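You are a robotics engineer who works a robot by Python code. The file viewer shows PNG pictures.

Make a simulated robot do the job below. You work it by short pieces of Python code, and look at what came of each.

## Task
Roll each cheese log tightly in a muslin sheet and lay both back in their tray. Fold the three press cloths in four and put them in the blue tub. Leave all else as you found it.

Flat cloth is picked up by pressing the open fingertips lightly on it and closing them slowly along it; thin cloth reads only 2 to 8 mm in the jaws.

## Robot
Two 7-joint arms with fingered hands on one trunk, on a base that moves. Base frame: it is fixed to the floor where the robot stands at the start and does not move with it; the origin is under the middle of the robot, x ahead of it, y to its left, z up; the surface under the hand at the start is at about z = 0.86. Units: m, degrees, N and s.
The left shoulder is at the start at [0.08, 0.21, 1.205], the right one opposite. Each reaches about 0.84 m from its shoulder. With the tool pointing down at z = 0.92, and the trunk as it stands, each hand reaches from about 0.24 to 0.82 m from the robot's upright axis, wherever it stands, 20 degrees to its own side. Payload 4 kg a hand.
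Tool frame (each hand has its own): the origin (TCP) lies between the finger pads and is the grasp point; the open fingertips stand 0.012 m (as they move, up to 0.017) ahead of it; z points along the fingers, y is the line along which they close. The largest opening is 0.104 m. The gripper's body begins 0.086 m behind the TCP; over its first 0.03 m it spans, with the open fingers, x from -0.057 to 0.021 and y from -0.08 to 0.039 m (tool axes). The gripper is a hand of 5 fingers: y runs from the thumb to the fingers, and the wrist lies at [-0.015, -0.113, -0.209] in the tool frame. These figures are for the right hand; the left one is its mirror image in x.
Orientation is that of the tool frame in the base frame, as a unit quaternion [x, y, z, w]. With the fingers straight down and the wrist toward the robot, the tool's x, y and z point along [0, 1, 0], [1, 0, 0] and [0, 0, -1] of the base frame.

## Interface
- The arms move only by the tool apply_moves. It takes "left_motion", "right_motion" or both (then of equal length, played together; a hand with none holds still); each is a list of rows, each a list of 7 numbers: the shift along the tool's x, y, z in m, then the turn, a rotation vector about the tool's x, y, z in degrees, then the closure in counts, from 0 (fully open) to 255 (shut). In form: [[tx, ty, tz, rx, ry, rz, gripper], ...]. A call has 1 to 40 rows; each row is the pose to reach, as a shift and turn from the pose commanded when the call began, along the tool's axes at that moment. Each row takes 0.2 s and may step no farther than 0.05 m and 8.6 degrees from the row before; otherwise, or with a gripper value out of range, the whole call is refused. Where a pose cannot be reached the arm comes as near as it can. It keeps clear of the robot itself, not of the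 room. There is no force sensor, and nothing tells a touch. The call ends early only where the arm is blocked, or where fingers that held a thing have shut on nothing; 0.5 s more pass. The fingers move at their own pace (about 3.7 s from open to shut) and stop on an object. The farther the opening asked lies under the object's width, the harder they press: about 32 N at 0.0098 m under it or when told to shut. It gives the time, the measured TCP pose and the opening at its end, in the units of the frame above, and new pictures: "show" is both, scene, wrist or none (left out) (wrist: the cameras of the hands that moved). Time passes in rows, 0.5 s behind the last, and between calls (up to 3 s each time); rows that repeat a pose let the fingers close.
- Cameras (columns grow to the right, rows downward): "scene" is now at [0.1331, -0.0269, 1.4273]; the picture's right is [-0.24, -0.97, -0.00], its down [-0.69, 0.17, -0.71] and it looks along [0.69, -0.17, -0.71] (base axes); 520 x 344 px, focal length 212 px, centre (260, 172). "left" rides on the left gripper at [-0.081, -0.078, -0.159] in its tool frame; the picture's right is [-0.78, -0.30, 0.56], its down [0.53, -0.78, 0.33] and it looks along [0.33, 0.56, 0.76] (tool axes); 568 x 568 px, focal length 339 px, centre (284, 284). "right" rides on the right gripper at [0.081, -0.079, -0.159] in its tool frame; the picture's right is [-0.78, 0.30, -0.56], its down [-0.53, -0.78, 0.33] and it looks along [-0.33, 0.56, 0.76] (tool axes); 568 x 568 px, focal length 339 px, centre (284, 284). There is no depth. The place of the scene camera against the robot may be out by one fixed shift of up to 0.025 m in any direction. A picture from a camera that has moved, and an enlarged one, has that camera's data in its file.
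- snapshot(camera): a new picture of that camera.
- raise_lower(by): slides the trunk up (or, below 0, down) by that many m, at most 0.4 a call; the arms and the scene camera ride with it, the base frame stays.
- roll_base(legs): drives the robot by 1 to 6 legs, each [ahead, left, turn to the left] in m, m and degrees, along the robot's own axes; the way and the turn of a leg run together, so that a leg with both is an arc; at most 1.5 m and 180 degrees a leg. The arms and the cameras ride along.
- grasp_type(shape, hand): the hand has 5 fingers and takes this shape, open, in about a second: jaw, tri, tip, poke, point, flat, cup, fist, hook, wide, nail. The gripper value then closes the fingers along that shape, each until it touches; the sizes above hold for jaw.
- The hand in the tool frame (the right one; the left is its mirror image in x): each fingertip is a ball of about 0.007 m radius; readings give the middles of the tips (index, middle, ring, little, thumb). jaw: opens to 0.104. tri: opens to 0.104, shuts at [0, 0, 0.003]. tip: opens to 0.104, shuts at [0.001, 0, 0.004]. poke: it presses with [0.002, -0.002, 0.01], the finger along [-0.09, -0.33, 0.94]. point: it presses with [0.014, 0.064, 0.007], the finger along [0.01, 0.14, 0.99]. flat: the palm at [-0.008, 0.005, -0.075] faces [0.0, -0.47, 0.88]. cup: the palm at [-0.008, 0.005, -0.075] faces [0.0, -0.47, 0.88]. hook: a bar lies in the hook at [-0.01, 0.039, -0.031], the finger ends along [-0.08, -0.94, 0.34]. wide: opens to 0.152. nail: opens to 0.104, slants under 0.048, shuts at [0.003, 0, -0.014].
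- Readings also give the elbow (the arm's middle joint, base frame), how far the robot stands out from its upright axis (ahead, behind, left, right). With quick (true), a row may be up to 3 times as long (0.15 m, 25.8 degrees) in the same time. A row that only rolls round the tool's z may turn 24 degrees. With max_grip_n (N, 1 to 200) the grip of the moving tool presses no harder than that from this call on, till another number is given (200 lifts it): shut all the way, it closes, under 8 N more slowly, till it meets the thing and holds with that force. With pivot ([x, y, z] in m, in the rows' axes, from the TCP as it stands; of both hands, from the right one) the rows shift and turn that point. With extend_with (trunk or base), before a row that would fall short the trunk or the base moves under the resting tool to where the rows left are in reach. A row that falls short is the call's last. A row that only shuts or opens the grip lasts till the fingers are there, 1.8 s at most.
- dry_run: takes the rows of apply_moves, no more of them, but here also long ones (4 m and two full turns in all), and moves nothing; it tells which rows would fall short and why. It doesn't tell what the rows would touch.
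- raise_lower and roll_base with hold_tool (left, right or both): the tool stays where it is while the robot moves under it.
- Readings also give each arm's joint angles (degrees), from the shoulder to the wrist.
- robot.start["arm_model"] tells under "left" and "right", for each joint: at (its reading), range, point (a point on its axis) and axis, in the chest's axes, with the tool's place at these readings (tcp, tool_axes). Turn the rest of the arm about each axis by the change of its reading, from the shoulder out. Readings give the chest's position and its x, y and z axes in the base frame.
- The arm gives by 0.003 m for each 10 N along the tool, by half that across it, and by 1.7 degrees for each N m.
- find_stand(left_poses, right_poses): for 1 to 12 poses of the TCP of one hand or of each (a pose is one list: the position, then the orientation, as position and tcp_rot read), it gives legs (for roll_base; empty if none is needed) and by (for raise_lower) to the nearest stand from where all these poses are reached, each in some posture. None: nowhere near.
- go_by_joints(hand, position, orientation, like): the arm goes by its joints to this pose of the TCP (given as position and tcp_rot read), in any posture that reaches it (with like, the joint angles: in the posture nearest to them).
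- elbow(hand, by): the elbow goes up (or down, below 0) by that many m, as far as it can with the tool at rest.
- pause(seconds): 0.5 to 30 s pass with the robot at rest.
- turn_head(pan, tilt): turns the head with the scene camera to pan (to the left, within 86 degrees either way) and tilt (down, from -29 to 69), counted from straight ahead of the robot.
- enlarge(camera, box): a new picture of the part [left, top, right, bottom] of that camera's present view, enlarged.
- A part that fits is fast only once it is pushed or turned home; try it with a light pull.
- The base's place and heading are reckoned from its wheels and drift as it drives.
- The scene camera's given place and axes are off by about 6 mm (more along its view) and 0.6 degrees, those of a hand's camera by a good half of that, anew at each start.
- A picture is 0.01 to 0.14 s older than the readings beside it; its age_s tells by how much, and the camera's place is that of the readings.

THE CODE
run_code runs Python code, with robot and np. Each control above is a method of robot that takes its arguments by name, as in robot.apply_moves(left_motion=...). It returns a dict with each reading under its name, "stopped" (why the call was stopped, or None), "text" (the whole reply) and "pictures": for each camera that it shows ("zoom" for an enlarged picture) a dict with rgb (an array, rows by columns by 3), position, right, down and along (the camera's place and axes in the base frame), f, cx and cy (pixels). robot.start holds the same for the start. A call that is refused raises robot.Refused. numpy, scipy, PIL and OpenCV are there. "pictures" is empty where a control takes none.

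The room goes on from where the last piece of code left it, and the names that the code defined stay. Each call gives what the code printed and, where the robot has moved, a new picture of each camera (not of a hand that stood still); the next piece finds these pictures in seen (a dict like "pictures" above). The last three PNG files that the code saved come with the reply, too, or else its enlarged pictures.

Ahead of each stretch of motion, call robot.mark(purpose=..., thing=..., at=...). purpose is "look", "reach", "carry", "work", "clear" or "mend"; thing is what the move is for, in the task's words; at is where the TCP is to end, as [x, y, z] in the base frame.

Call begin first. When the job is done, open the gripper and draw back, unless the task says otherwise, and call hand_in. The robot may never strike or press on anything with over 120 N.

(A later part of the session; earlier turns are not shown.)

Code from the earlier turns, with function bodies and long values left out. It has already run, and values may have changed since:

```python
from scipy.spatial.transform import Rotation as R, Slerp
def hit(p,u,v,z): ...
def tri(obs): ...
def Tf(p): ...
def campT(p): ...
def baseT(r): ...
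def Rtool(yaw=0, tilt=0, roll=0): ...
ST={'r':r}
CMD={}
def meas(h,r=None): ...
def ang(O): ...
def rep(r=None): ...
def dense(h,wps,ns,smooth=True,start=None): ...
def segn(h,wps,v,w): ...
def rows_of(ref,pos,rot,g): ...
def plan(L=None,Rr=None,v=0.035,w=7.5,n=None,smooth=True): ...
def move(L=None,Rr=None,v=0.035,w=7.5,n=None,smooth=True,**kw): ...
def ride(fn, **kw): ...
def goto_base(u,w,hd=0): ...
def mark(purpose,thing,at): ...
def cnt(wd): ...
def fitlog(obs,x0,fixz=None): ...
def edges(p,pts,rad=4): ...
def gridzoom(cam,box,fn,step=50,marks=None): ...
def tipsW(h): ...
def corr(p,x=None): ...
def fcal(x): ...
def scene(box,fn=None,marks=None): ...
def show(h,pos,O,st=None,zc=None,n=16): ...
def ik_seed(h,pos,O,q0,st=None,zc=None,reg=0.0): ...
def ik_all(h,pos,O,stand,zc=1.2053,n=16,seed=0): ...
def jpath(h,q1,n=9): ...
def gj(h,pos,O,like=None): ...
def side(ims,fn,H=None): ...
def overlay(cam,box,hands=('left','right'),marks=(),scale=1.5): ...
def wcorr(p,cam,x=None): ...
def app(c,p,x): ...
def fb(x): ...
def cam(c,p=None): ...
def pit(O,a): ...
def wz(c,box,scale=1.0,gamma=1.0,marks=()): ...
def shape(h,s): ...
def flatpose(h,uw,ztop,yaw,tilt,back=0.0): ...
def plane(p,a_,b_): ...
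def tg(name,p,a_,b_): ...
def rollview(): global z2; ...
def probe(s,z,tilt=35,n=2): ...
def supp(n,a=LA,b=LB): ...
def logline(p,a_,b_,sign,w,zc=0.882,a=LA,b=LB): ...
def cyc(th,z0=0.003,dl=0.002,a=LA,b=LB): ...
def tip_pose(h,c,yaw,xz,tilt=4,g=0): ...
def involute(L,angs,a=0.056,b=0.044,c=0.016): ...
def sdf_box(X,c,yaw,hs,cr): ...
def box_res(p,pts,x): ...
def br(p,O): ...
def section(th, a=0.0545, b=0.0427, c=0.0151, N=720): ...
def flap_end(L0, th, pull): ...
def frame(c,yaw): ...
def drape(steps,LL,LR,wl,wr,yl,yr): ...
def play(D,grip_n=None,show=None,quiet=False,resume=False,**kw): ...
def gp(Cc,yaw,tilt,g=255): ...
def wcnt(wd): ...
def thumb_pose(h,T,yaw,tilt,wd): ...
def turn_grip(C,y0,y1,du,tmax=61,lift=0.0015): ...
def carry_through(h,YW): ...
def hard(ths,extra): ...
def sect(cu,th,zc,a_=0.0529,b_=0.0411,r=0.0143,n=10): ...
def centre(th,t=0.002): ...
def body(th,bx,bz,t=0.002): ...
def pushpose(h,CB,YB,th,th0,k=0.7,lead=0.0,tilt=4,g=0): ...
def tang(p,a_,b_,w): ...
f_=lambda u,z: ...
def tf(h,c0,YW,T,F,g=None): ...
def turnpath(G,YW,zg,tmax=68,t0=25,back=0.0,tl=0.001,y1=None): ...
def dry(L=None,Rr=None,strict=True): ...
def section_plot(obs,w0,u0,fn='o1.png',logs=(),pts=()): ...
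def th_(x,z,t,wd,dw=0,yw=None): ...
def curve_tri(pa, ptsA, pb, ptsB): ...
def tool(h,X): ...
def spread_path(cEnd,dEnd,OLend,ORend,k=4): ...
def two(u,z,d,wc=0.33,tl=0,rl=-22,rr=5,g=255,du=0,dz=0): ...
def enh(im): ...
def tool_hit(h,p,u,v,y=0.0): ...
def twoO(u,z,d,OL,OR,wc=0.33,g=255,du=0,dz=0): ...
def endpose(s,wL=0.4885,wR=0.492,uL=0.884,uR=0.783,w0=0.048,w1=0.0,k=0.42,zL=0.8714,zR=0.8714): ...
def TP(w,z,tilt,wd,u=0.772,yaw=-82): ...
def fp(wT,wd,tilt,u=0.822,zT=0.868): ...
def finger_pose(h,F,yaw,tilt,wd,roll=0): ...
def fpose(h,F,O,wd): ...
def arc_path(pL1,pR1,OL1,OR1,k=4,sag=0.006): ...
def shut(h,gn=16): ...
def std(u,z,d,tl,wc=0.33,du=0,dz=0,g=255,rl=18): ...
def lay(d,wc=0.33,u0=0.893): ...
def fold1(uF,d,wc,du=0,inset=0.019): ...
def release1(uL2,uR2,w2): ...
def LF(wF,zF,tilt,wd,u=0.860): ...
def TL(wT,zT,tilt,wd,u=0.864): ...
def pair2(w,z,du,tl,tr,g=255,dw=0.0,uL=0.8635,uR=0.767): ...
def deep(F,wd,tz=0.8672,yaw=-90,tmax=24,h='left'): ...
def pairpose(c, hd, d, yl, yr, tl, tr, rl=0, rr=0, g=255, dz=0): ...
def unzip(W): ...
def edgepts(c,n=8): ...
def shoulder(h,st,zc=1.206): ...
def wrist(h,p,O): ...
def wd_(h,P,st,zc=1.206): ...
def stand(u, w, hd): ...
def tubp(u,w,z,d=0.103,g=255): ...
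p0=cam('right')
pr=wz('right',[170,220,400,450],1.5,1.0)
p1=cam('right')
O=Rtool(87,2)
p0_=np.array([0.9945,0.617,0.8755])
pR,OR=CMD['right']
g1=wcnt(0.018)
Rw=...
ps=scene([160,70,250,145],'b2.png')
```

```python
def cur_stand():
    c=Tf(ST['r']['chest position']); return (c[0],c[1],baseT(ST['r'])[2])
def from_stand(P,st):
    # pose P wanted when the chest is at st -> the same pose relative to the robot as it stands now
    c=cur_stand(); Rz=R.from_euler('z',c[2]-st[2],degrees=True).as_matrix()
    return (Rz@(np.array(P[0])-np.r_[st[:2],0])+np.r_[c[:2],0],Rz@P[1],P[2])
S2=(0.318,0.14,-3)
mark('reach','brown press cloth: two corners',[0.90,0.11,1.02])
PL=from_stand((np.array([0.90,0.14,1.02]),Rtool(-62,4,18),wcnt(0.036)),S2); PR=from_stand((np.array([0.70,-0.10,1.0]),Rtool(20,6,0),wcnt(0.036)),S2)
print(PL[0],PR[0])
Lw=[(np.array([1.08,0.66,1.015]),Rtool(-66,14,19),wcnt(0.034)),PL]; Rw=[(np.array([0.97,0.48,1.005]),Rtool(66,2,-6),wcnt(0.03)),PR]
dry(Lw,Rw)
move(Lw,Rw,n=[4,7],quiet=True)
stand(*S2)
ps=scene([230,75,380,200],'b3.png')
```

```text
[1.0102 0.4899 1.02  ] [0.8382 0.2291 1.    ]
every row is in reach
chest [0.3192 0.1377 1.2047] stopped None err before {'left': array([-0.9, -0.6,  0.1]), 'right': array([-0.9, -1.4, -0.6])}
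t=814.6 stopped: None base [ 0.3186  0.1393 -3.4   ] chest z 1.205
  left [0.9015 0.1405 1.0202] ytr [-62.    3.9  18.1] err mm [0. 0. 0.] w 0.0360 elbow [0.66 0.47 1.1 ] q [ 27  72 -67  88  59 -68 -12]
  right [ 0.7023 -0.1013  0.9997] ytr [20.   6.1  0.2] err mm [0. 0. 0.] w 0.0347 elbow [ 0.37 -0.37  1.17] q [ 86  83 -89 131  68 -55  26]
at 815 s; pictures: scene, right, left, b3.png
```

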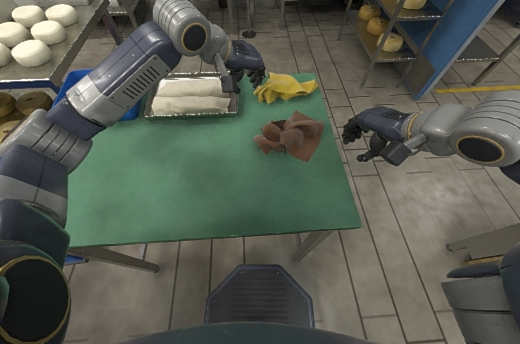

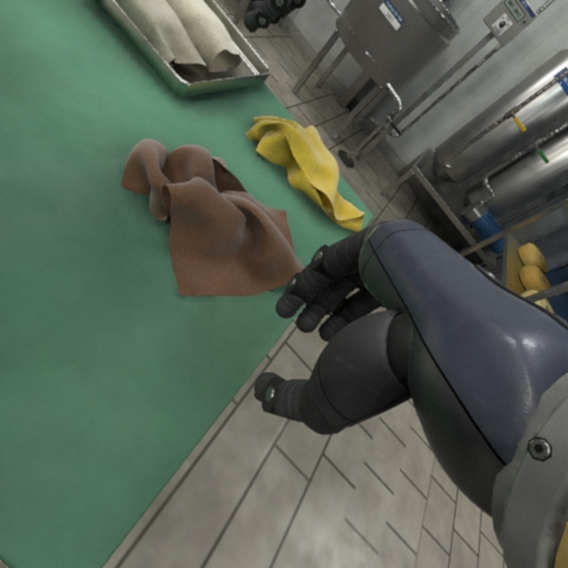

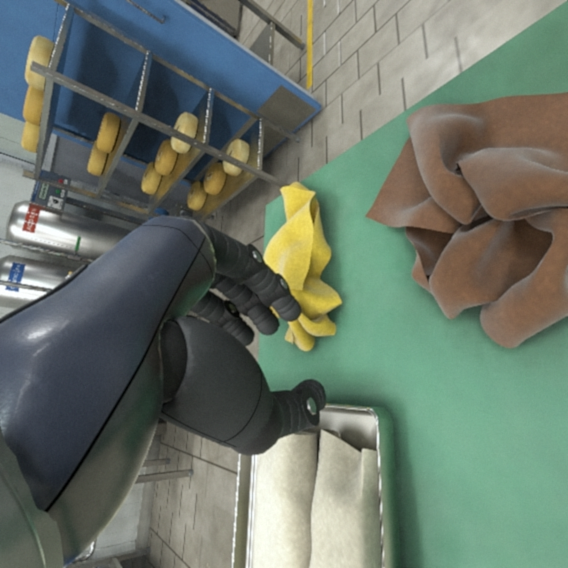

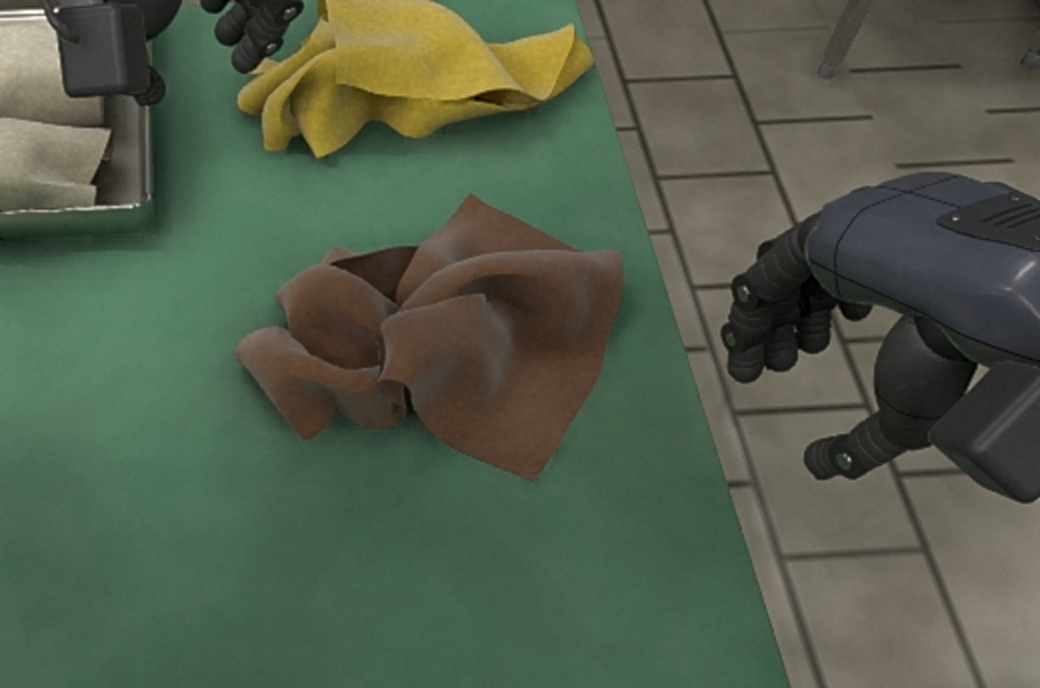

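```python
pr=wz('right',[110,110,330,330],1.5,0.75); pl=wz('left',[340,60,568,288],1.5,0.75)
side([pr['rgb'],pl['rgb']],'b4.png')
p0=cam('right'); p1=cam('left')
print('B1',tri([(ps,533,480),(p0,178,295)]),hit(ps,533,480,0.862),hit(p0,178,295,0.862))
print('B2',tri([(ps,471,195),(p1,366,216),(p0,287,210)]),hit(ps,471,195,0.862),hit(p1,366,216,0.862),hit(p0,287,210,0.862))
print('S',tri([(ps,620,254),(p1,410,115)]))
print('edges B1',hit(p0,170,255,0.862),hit(p0,240,295,0.862),'B2',hit(p1,400,158,0.862),hit(p1,402,226,0.866))
```

```text
B1 (array([ 0.7582, -0.0286,  0.8605]), [array([0. , 0.8]), array([ 0.4, -0.4])]) [ 0.7578 -0.0282  0.862 ] [ 0.7567 -0.0288  0.862 ]
B2 (array([ 0.9721, -0.0245,  0.8628]), [array([-1., -3.]), array([-0.2, -0.8]), array([-1.2,  0.8])]) [ 0.9703 -0.025   0.862 ] [ 0.9725 -0.0239  0.862 ] [ 0.9766 -0.0245  0.862 ]
S (array([ 0.9019, -0.1014,  0.8782]), [array([ 0.5, -1.1]), array([0.6, 0.2])])
edges B1 [0.78   0.0072 0.862 ] [ 0.813  -0.0683  0.862 ] B2 [ 0.9264 -0.0735  0.862 ] [0.9265 0.0062 0.866 ]
at 815 s; pictures: b4.png
```

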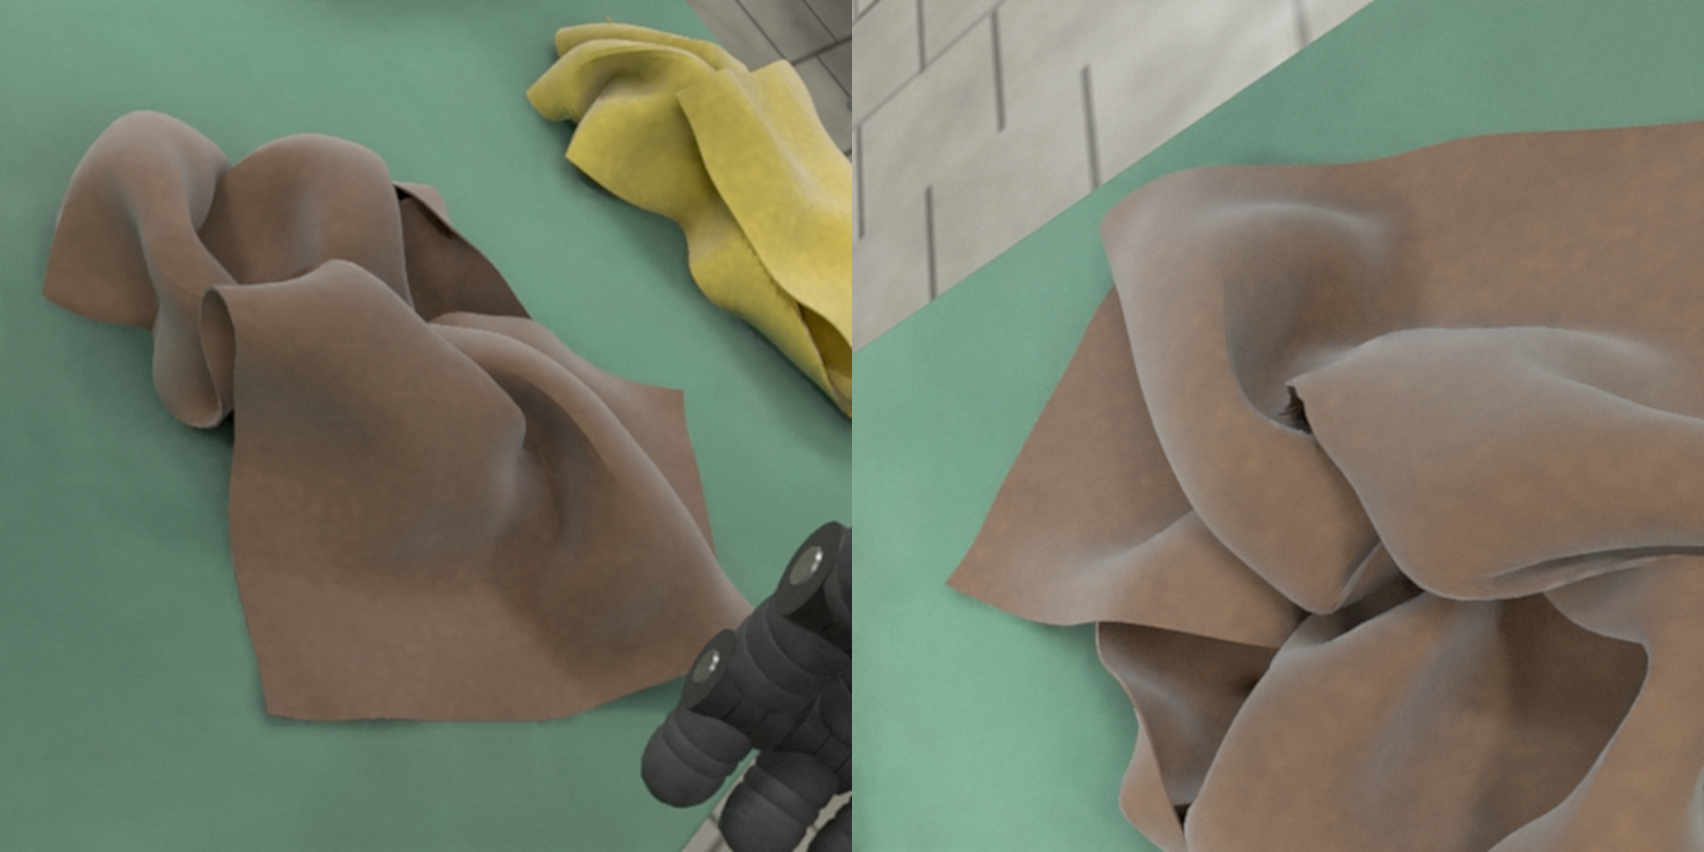

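```python
OLb=Rtool(-38,0.5,5); ORb=Rtool(-5,0.5,0)
B1=np.array([0.757,-0.029,0.862]); B2=np.array([0.973,-0.024,0.862])
pLb=B2-0.023*OLb[:,1]-0.010*OLb[:,0]; pLb[2]=0.8715
pRb=np.array([0.761,-0.0255,0])+0.021*ORb[:,1]; pRb[2]=0.8715
print(pLb,pRb)
g=wcnt(0.028)
mark('reach','brown press cloth: two corners',pLb)
Lw=[(np.array([0.94,0.04,0.975]),Rtool(-46,2,10),g),(pLb+[0,0,0.03],OLb,g)]
Rw=[(np.array([0.755,-0.055,0.95]),Rtool(4,3,0),g),(pRb+[0,0,0.025],ORb,g)]
dry(Lw,Rw)
move(Lw,Rw,n=[4,4])
pr=wz('right',[170,220,400,450],1.5,0.8); pl=wz('left',[200,220,430,450],1.5,0.8)
side([pl['rgb'],pr['rgb']],'b5.png')
```

```text
[ 0.9488 -0.0177  0.8715] [ 0.7819 -0.0273  0.8715]
every row is in reach
t=817.2 stopped: None base [ 0.3186  0.1393 -3.4   ] chest z 1.205
  left [ 0.9502 -0.0167  0.9009] ytr [-38.    0.4   4.9] err mm [ 1.5  0.9 -0.6] w 0.0287 elbow [0.69 0.3  1.1 ] q [ -9  70 -66  44  44 -56  17]
  right [ 0.783  -0.0262  0.8968] ytr [-4.9  0.6 -0.2] err mm [1.1 1.1 0.3] w 0.0291 elbow [ 0.54 -0.3   1.09] q [ 48  68 -99 113  30 -78  72]
at 817 s; pictures: scene, right, left, b5.png
```

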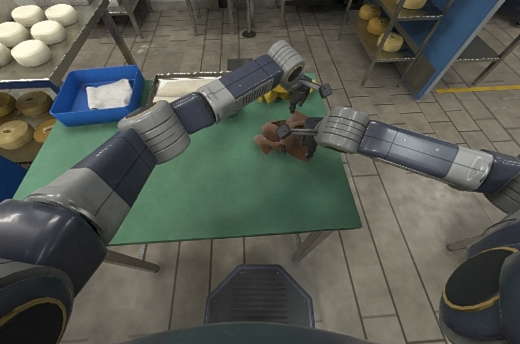

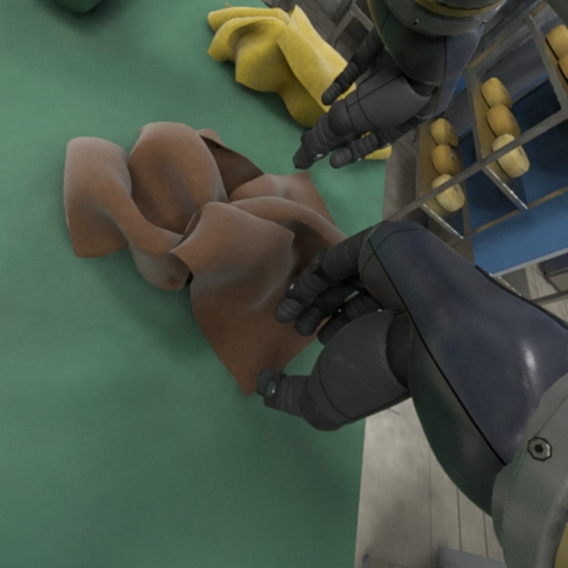

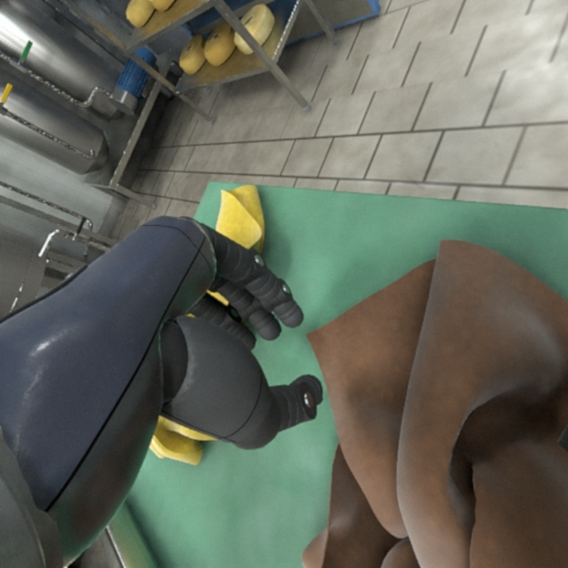

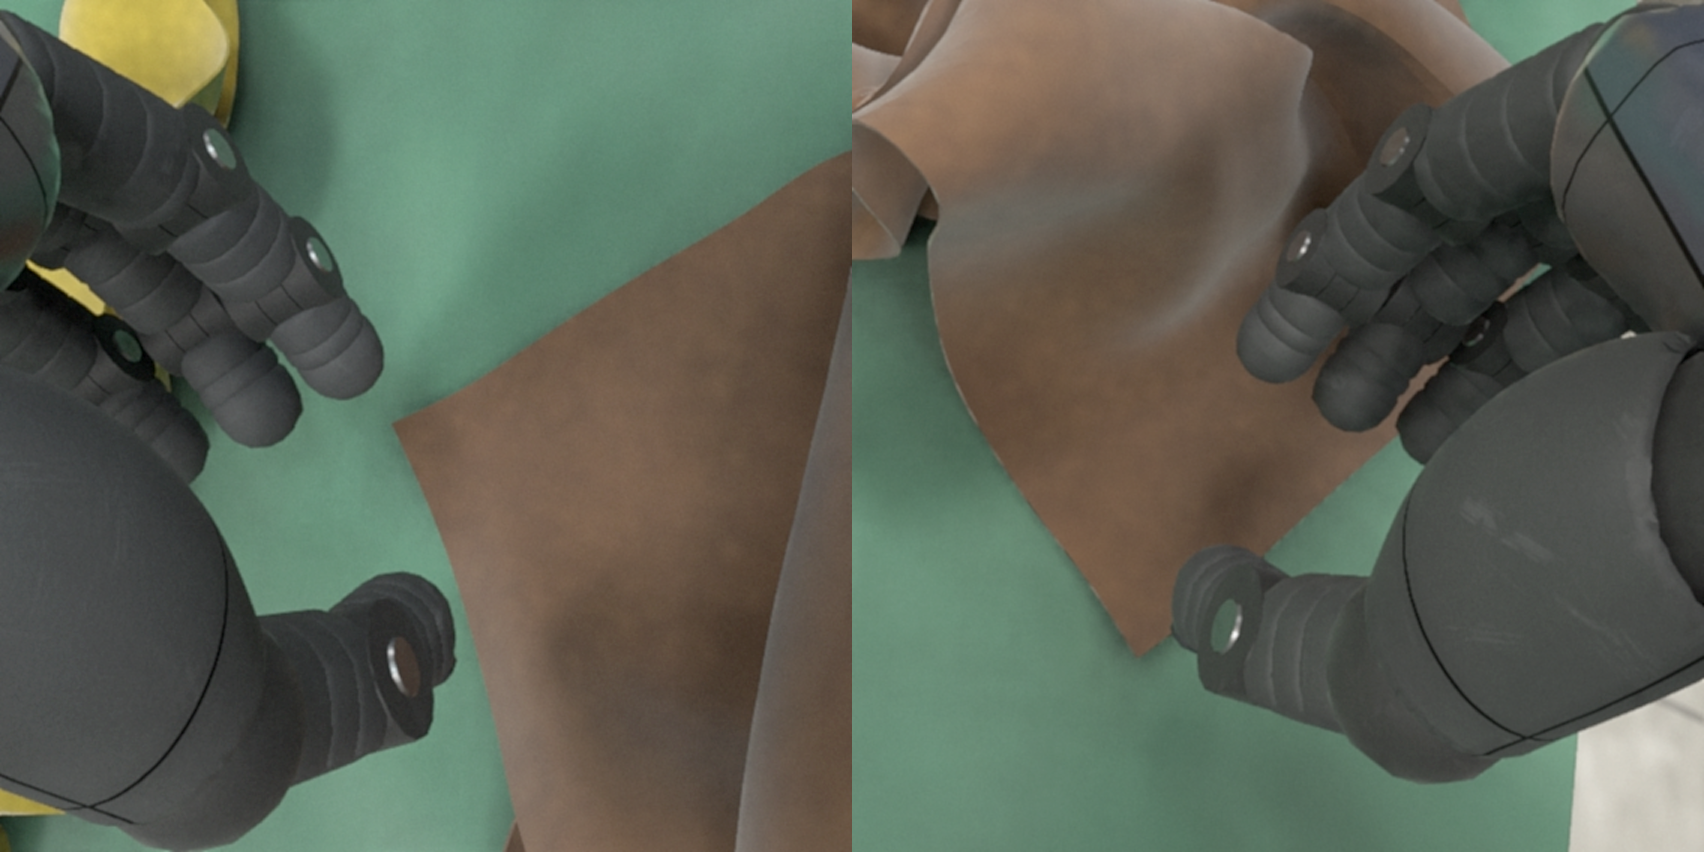

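```python
B2n=hit(pl,393,425,0.8625); B1n=hit(pr,1138-852,657,0.8625); print(B2n,B1n)
eL=meas('left')[0]-CMD['left'][0]; eR=meas('right')[0]-CMD['right'][0]
pLb=B2n-0.023*OLb[:,1]-0.010*OLb[:,0]-eL; pLb[2]=0.8712
pRb=B1n+[0.004,0.003,0]+0.021*ORb[:,1]-eR; pRb[2]=0.8712
move([(pLb,OLb,g)],[(pRb,ORb,g)],n=[4],grip_n=8,quiet=True)
for h in CMD: print([np.round(t,4) for t in tipsW(h)],meas(h)[0]-CMD[h][0])
move([(pLb,OLb,wcnt(0.015)),(pLb+[0,0,0.0003],OLb,255)],[(pRb,ORb,wcnt(0.015)),(pRb+[0,0,0.0003],ORb,255)],n=[3,4],quiet=True)
move([CMD['left']+(255,)],[CMD['right']+(255,)],n=[1],grip_n=16)
pr=wz('right',[170,220,400,450],1.5,0.8); pl=wz('left',[200,220,430,450],1.5,0.8)
side([pl['rgb'],pr['rgb']],'b6.png')
```

```text
[ 0.9735 -0.0235  0.8625] [ 0.7575 -0.0291  0.8625]
[array([ 0.9619, -0.0344,  0.8687]), array([ 0.973 , -0.0211,  0.8706]), array([ 0.9826, -0.0081,  0.8746]), array([0.9922, 0.0008, 0.8884]), array([ 0.9317, -0.004 ,  0.8696])] [0.0014 0.0007 0.0016]
[array([ 0.8041, -0.0248,  0.869 ]), array([ 0.8016, -0.0412,  0.8688]), array([ 0.8015, -0.0578,  0.873 ]), array([ 0.8022, -0.0729,  0.8846]), array([ 0.7596, -0.0262,  0.8687])] [0.0005 0.0006 0.0012]
t=823.0 stopped: None base [ 0.3186  0.1393 -3.3   ] chest z 1.204
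  left [ 0.9493 -0.0172  0.8724] ytr [-38.    0.5   4.9] err mm [1.4 0.9 0.9] w 0.0027 elbow [0.68 0.3  1.08] q [-10  68 -67  42  43 -53  17]
  right [ 0.7824 -0.0281  0.8716] ytr [-4.9  0.6 -0.3] err mm [1.  0.9 0.1] w 0.0000 elbow [ 0.54 -0.3   1.08] q [  49   66 -103  111   27  -74   73]
at 823 s; pictures: scene, right, left, b6.png
```

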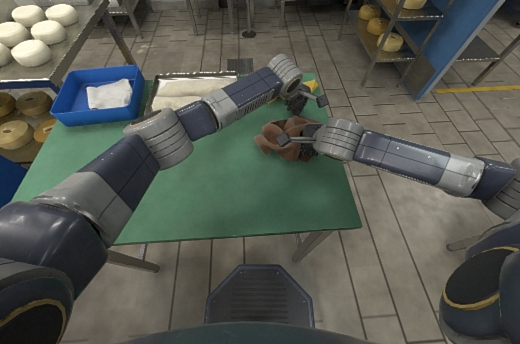

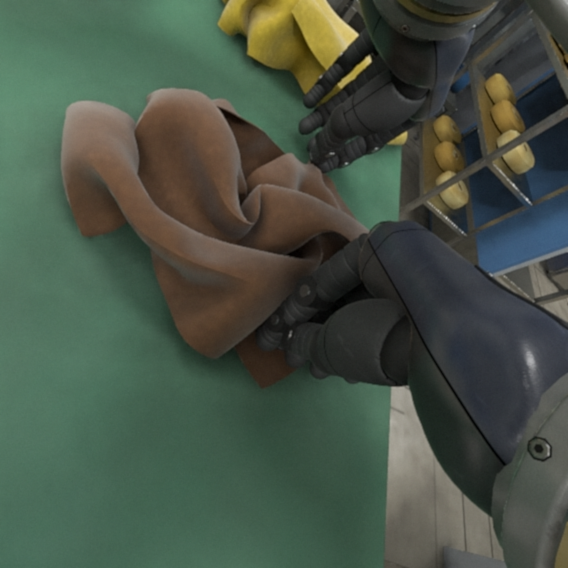

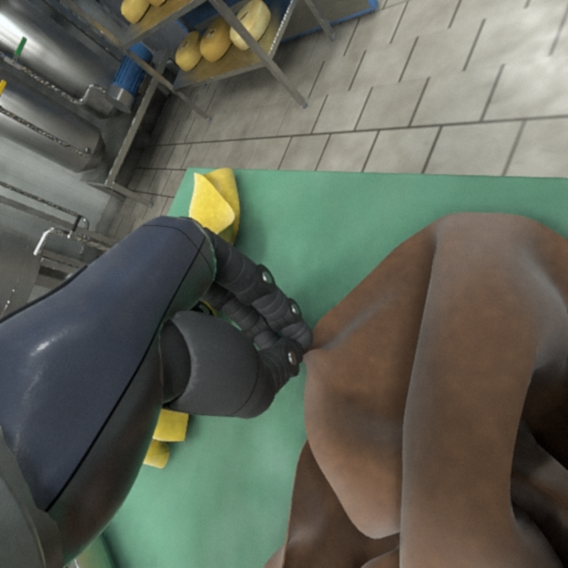

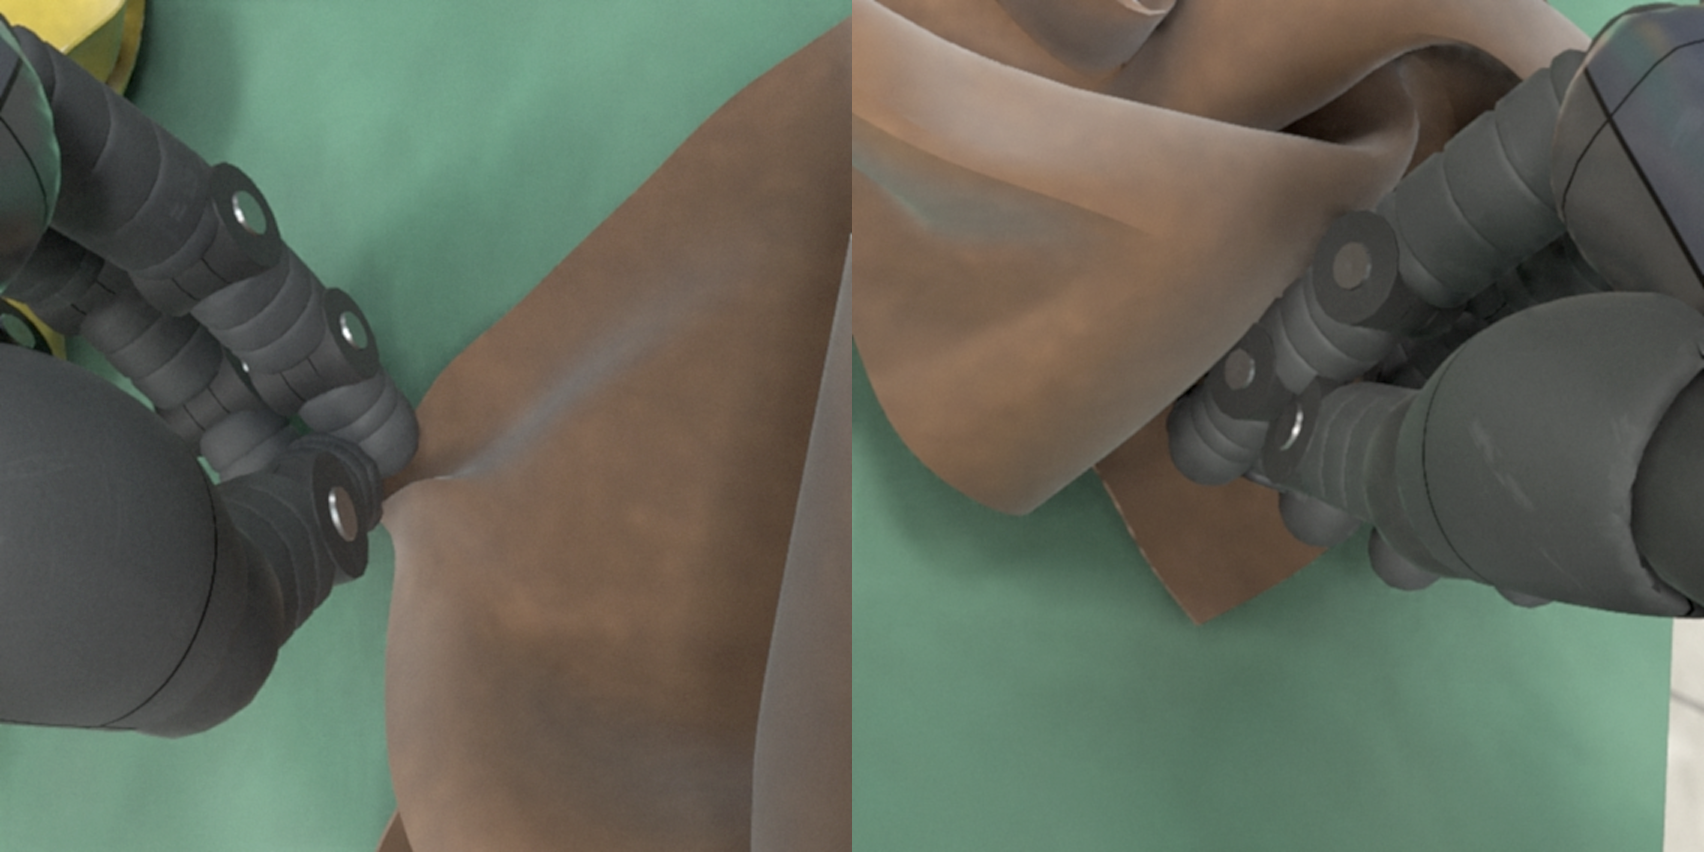

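```python
B1n=hit(pr,1199-852,625,0.8625); print(B1n,hit(pr,1095-852,467,0.863),hit(pr,1330-852,548,0.863))
mark('mend','brown press cloth: pinch the near corner again',[0.78,-0.03,0.871])
ORb=Rtool(2,1.5,0); g=wcnt(0.038)
T=B1n+[0.009,0.003,0]; pRb=T+0.026*ORb[:,1]-eR; pRb[2]=0.8712
move(Rr=[(CMD['right'][0]+[0,0,0.008],Rtool(-3,1),wcnt(0.012)),(pRb+[0,0,0.012],ORb,g)],n=[2,5],grip_n=8,quiet=True)
pr=wz('right',[170,220,400,450],1.5,0.8); side([pr['rgb']],'b7.png')
print([np.round(t,4) for t in tipsW('right')],ST['r']['left_width'])
```

```text
[ 0.7579 -0.0267  0.8625] [ 0.773  -0.0029  0.863 ] [ 0.7778 -0.0462  0.863 ]
[array([ 0.8183, -0.0159,  0.88  ]), array([ 0.8176, -0.0333,  0.8812]), array([ 0.8196, -0.0499,  0.885 ]), array([ 0.8218, -0.0647,  0.8969]), array([ 0.7655, -0.0249,  0.8803])] 0.0012
at 825 s; pictures: scene, right, b7.png
```

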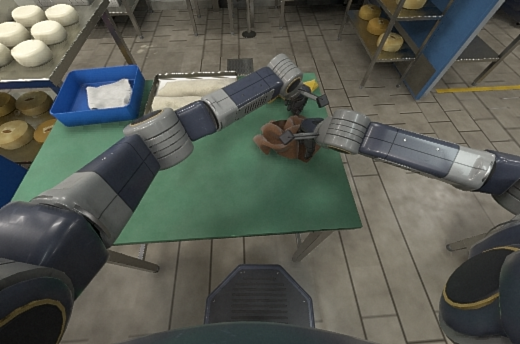

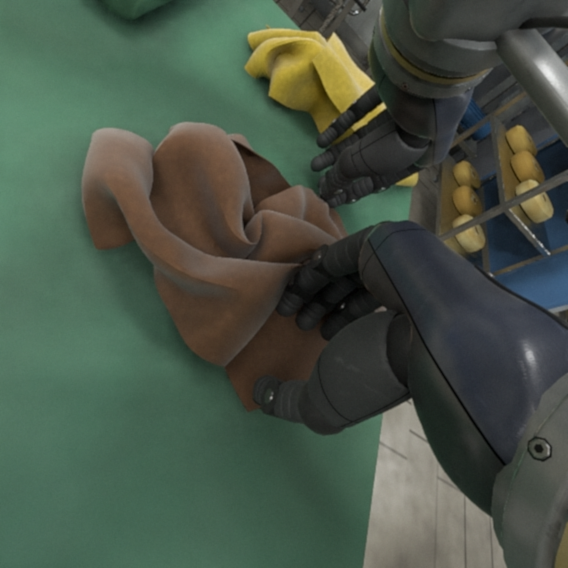

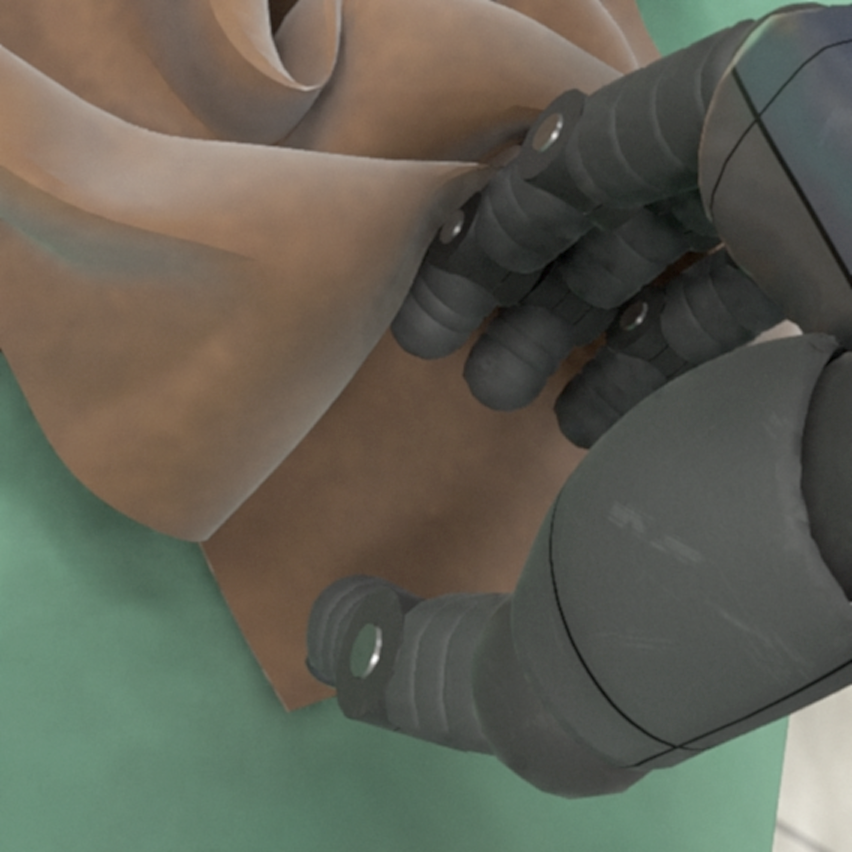

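```python
ORb=Rtool(-6,2,0)
T=np.array([0.764,-0.026,0]); pRb=T+0.026*ORb[:,1]-eR; pRb[2]=0.8702
move(Rr=[(pRb,ORb,g)],n=[3],grip_n=10,quiet=True)
print([np.round(t,4) for t in tipsW('right')],meas('right')[0]-CMD['right'][0])
move(Rr=[(pRb,ORb,wcnt(0.016))],n=[6],quiet=True)
print([np.round(t,4) for t in tipsW('right')],meas('right')[0]-CMD['right'][0])
pr=wz('right',[200,260,360,420],1.5,0.8); side([pr['rgb']],'b8.png')
```

```text
[array([ 0.8165, -0.025 ,  0.8703]), array([ 0.8134, -0.0421,  0.8714]), array([ 0.813 , -0.0588,  0.875 ]), array([ 0.813 , -0.0739,  0.8869]), array([ 0.7629, -0.0266,  0.8701])] [0.0013 0.0015 0.0034]
[array([ 0.8003, -0.0237,  0.869 ]), array([ 0.802 , -0.0409,  0.868 ]), array([ 0.7965, -0.0582,  0.8712]), array([ 0.7968, -0.0722,  0.8831]), array([ 0.7835, -0.0274,  0.8701])] [0.0007 0.0009 0.0004]
at 828 s; pictures: scene, right, b8.png
```

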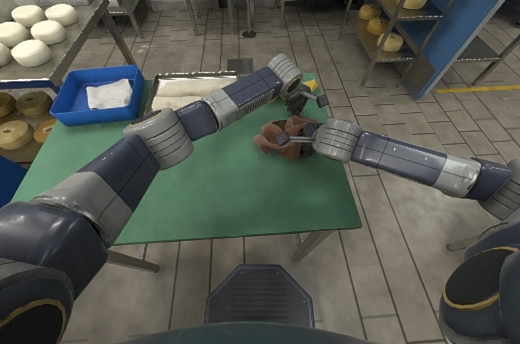

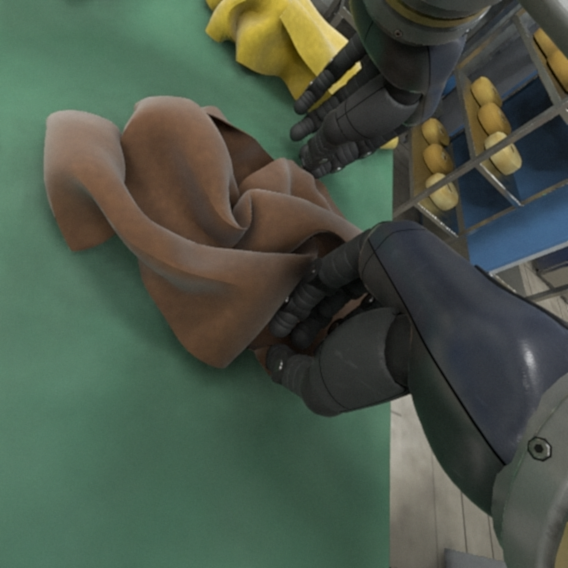

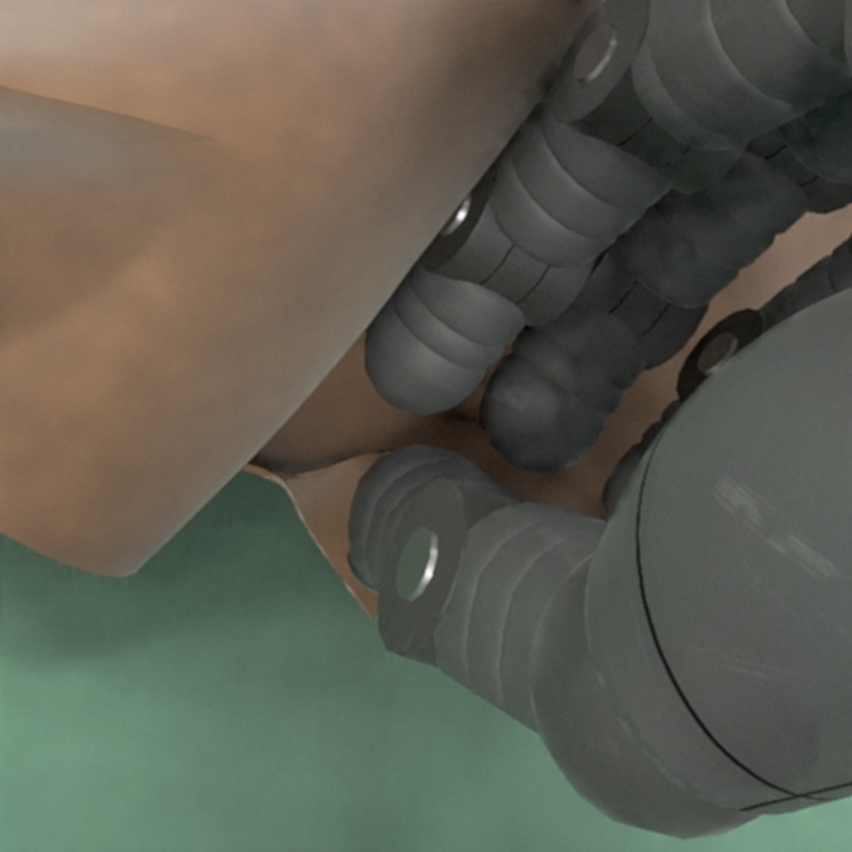

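```python
move(Rr=[(pRb+[0,0,-0.0008],ORb,255)],n=[3],grip_n=12,quiet=True)
print(ST['r']['right_width'],ST['r']['right_fingertips'])
pr=wz('right',[200,260,360,420],1.5,0.8); side([pr['rgb']],'b9.png')
```

```text
0.0043 [[0.0058, 0.0072, 0.0028], [-0.0109, 0.006, 0.0028], [-0.0282, 0.0043, 0.0001], [-0.042, 0.0057, -0.0119], [0.0005, -0.001, 0.0001]]
at 830 s; pictures: scene, right, b9.png
```

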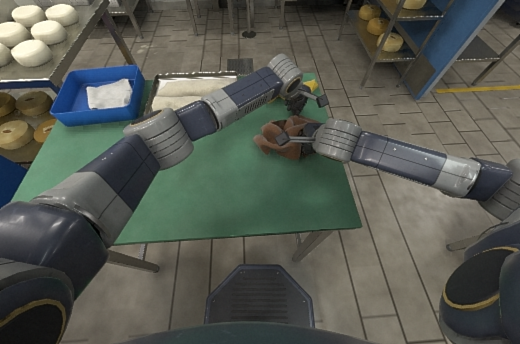

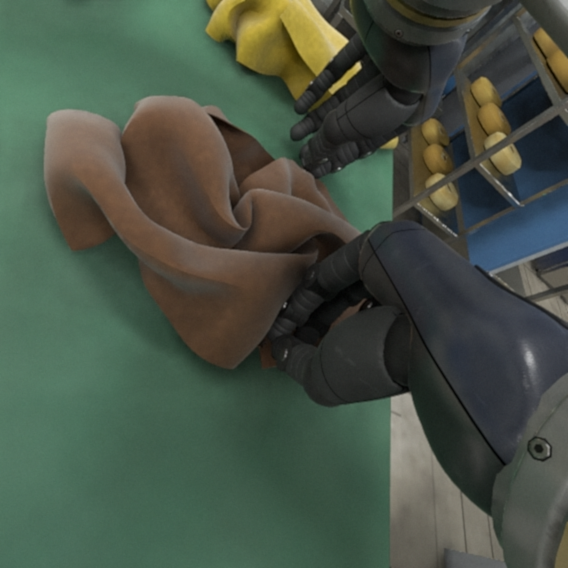

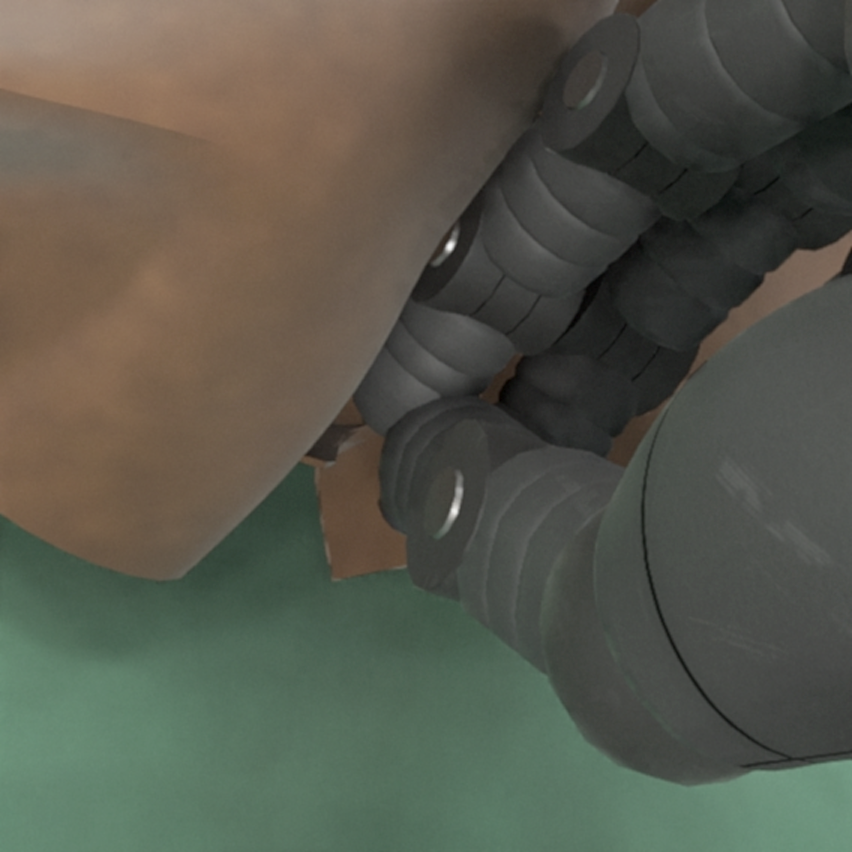

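```python
mark('work','brown press cloth: lift by two corners',[0.79,-0.03,0.93])
pL,OL=CMD['left']; pR,OR=CMD['right']
move([(pL+[0,0,0.02],OL,255),(pL+[-0.002,0.004,0.055],OL,255)],[(pR+[0,0,0.02],OR,255),(pR+[-0.008,-0.004,0.055],OR,255)],n=[3,3],grip_n=16)
pr=wz('right',[170,220,400,450],1.5,0.8); pl=wz('left',[200,220,430,450],1.5,0.8)
side([pl['rgb'],pr['rgb']],'c1.png')
```

```text
STOPPED stopped in row 6 (right hand): the held thing left the tool; the commanded pose is now the measured one
t=832.2 stopped: stopped in row 6 (right hand): the held thing left the tool; the commanded pose is now the measured one base [ 0.3186  0.1393 -3.4   ] chest z 1.205
  left [ 0.9469 -0.0134  0.9264] ytr [-38.    0.4   4.9] err mm [ 1.1  0.7 -0.1] w 0.0000 elbow [0.69 0.31 1.11] q [ -8  72 -67  48  46 -59  18]
  right [ 0.7823 -0.0333  0.9243] ytr [-5.9  2.2 -0. ] err mm [ 1.5  0.5 -0.1] w 0.0000 elbow [ 0.54 -0.31  1.11] q [ 49  70 -96 116  32 -80  72]
Traceback (most recent call last):
  File "code360", line 3, in <module>
    move([(pL+[0,0,0.02],OL,255),(pL+[-0.002,0.004,0.055],OL,255)],[(pR+[0,0,0.02],OR,255),(pR+[-0.008,-0.004,0.055],OR,255)],n=[3,3],grip_n=16)
    ~~~~^^^^^^^^^^^^^^^^^^^^^^^^^^^^^^^^^^^^^^^^^^^^^^^^^^^^^^^^^^^^^^^^^^^^^^^^^^^^^^^^^^^^^^^^^^^^^^^^^^^^^^^^^^^^^^^^^^^^^^^^^^^^^^^^^^^^^^^^
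  File "code10", line 65, in move
    return play(plan(L,Rr,v,w,n,smooth),**kw)
  File "code90", line 20, in play
    if not (resume and 'left the tool' in r['stopped'] and tries<4): raise RuntimeError('stopped')
                                                                     ^^^^^^^^^^^^^^^^^^^^^^^^^^^^^
RuntimeError: stopped
at 832 s; pictures: scene, right, left
```

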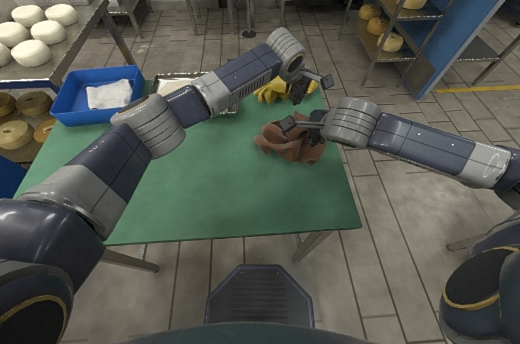

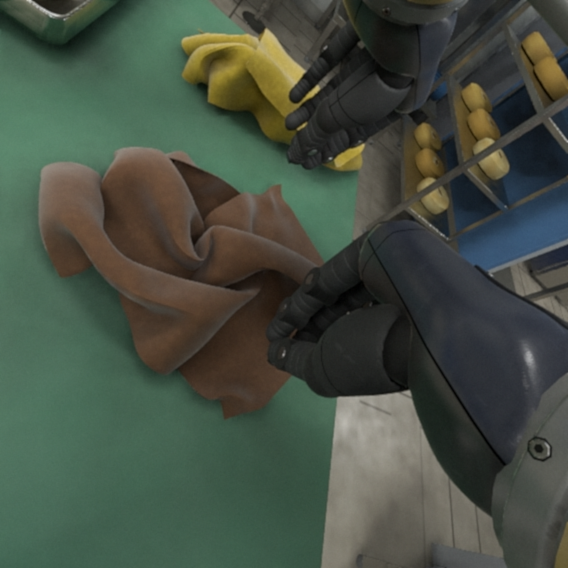

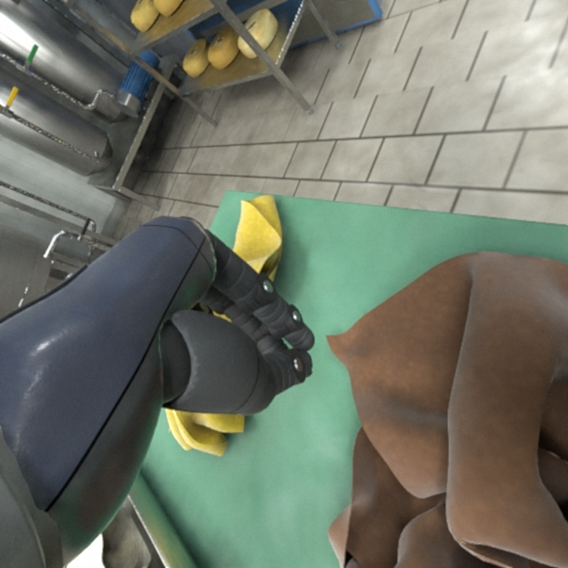

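```python
pr=wz('right',[150,290,310,450],1.5,0.75); pl=wz('left',[300,250,460,410],1.5,0.75)
side([pl['rgb'],pr['rgb']],'c1.png')
ps=scene([245,105,335,175],'c2.png')
```

```text
at 832 s; pictures: c1.png, c2.png
```

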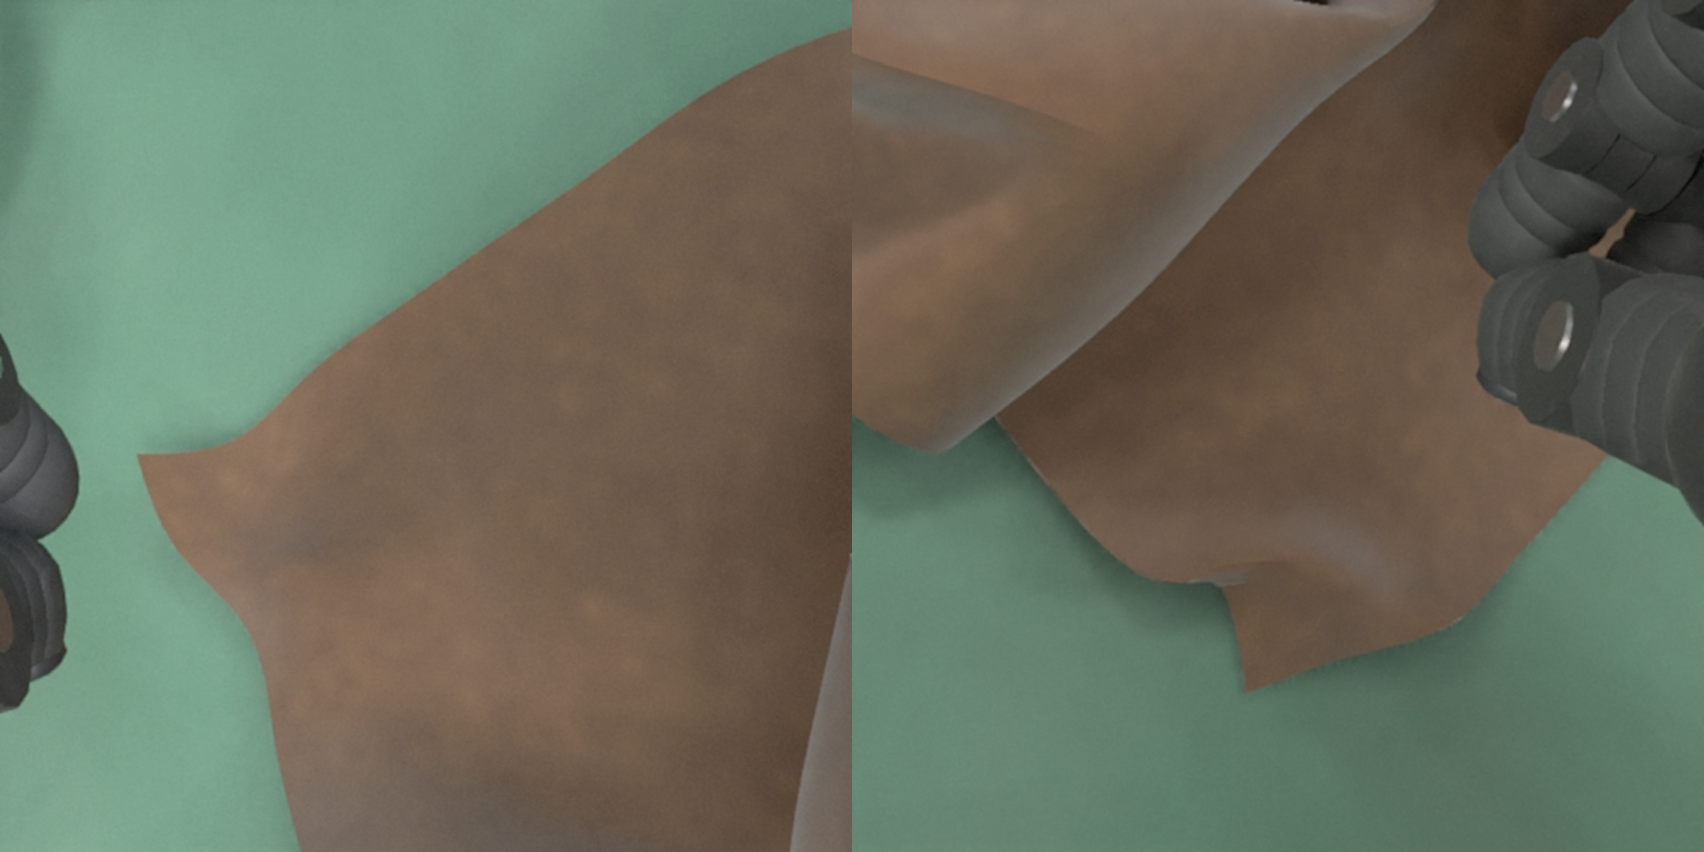

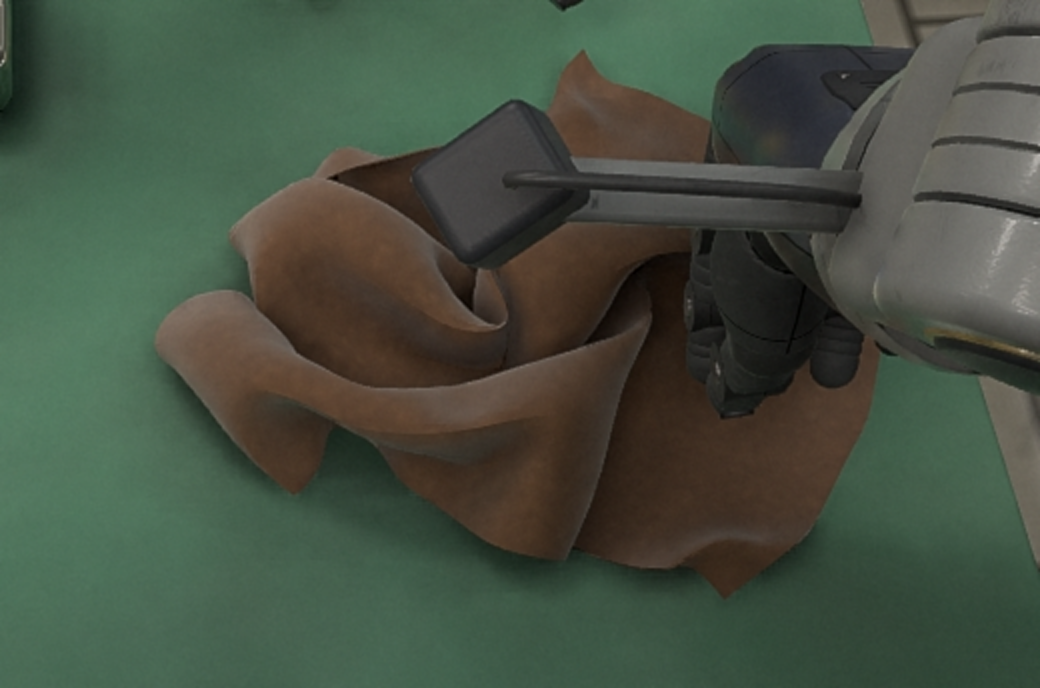

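```python
for nm,(x,y),z in [('tip',(138,455),0.866),('top1',(330,355),0.863),('top2',(600,172),0.863),('side1',(260,660),0.866),('side2',(298,850),0.868)]: print(nm,np.round(hit(pl,x,y,z),4))
print(tri([(pl,138,455),(ps,582,50)]))
for nm,(x,y),z in [('tip',(1246,691),0.863),('top1',(1460,622),0.865),('top2',(1605,458),0.863),('side1',(1150,580),0.868),('side2',(997,415),0.863),('hump',(1300,545),0.871)]: print(nm,np.round(hit(pr,x-852,y,z),4))
print(tri([(pr,1246-852,691),(ps,725,598)]),tri([(pr,1220-852,585),(ps,682,565)]))
```

```text
tip [ 0.97   -0.0242  0.866 ]
top1 [ 0.9509 -0.0466  0.863 ]
top2 [ 0.9269 -0.0795  0.863 ]
side1 [ 0.9417 -0.0079  0.866 ]
side2 [0.9268 0.0092 0.868 ]
(array([ 0.9701, -0.0246,  0.8649]), [array([ 5.1, -1.3]), array([-1.4, -1.6])])
tip [ 0.7465 -0.0365  0.863 ]
top1 [ 0.7627 -0.0625  0.865 ]
top2 [ 0.7924 -0.0813  0.863 ]
side1 [ 0.7536 -0.0185  0.868 ]
side2 [0.7663 0.0044 0.863 ]
hump [ 0.7628 -0.0346  0.871 ]
(array([ 0.747 , -0.0376,  0.8595]), [array([-3.7,  0.3]), array([ 1.2, -0.7])]) (array([ 0.7554, -0.0258,  0.8669]), [array([-14.9,   0.5]), array([ 5.2, -2.9])])
at 832 s; pictures: none, as the robot has not moved
```

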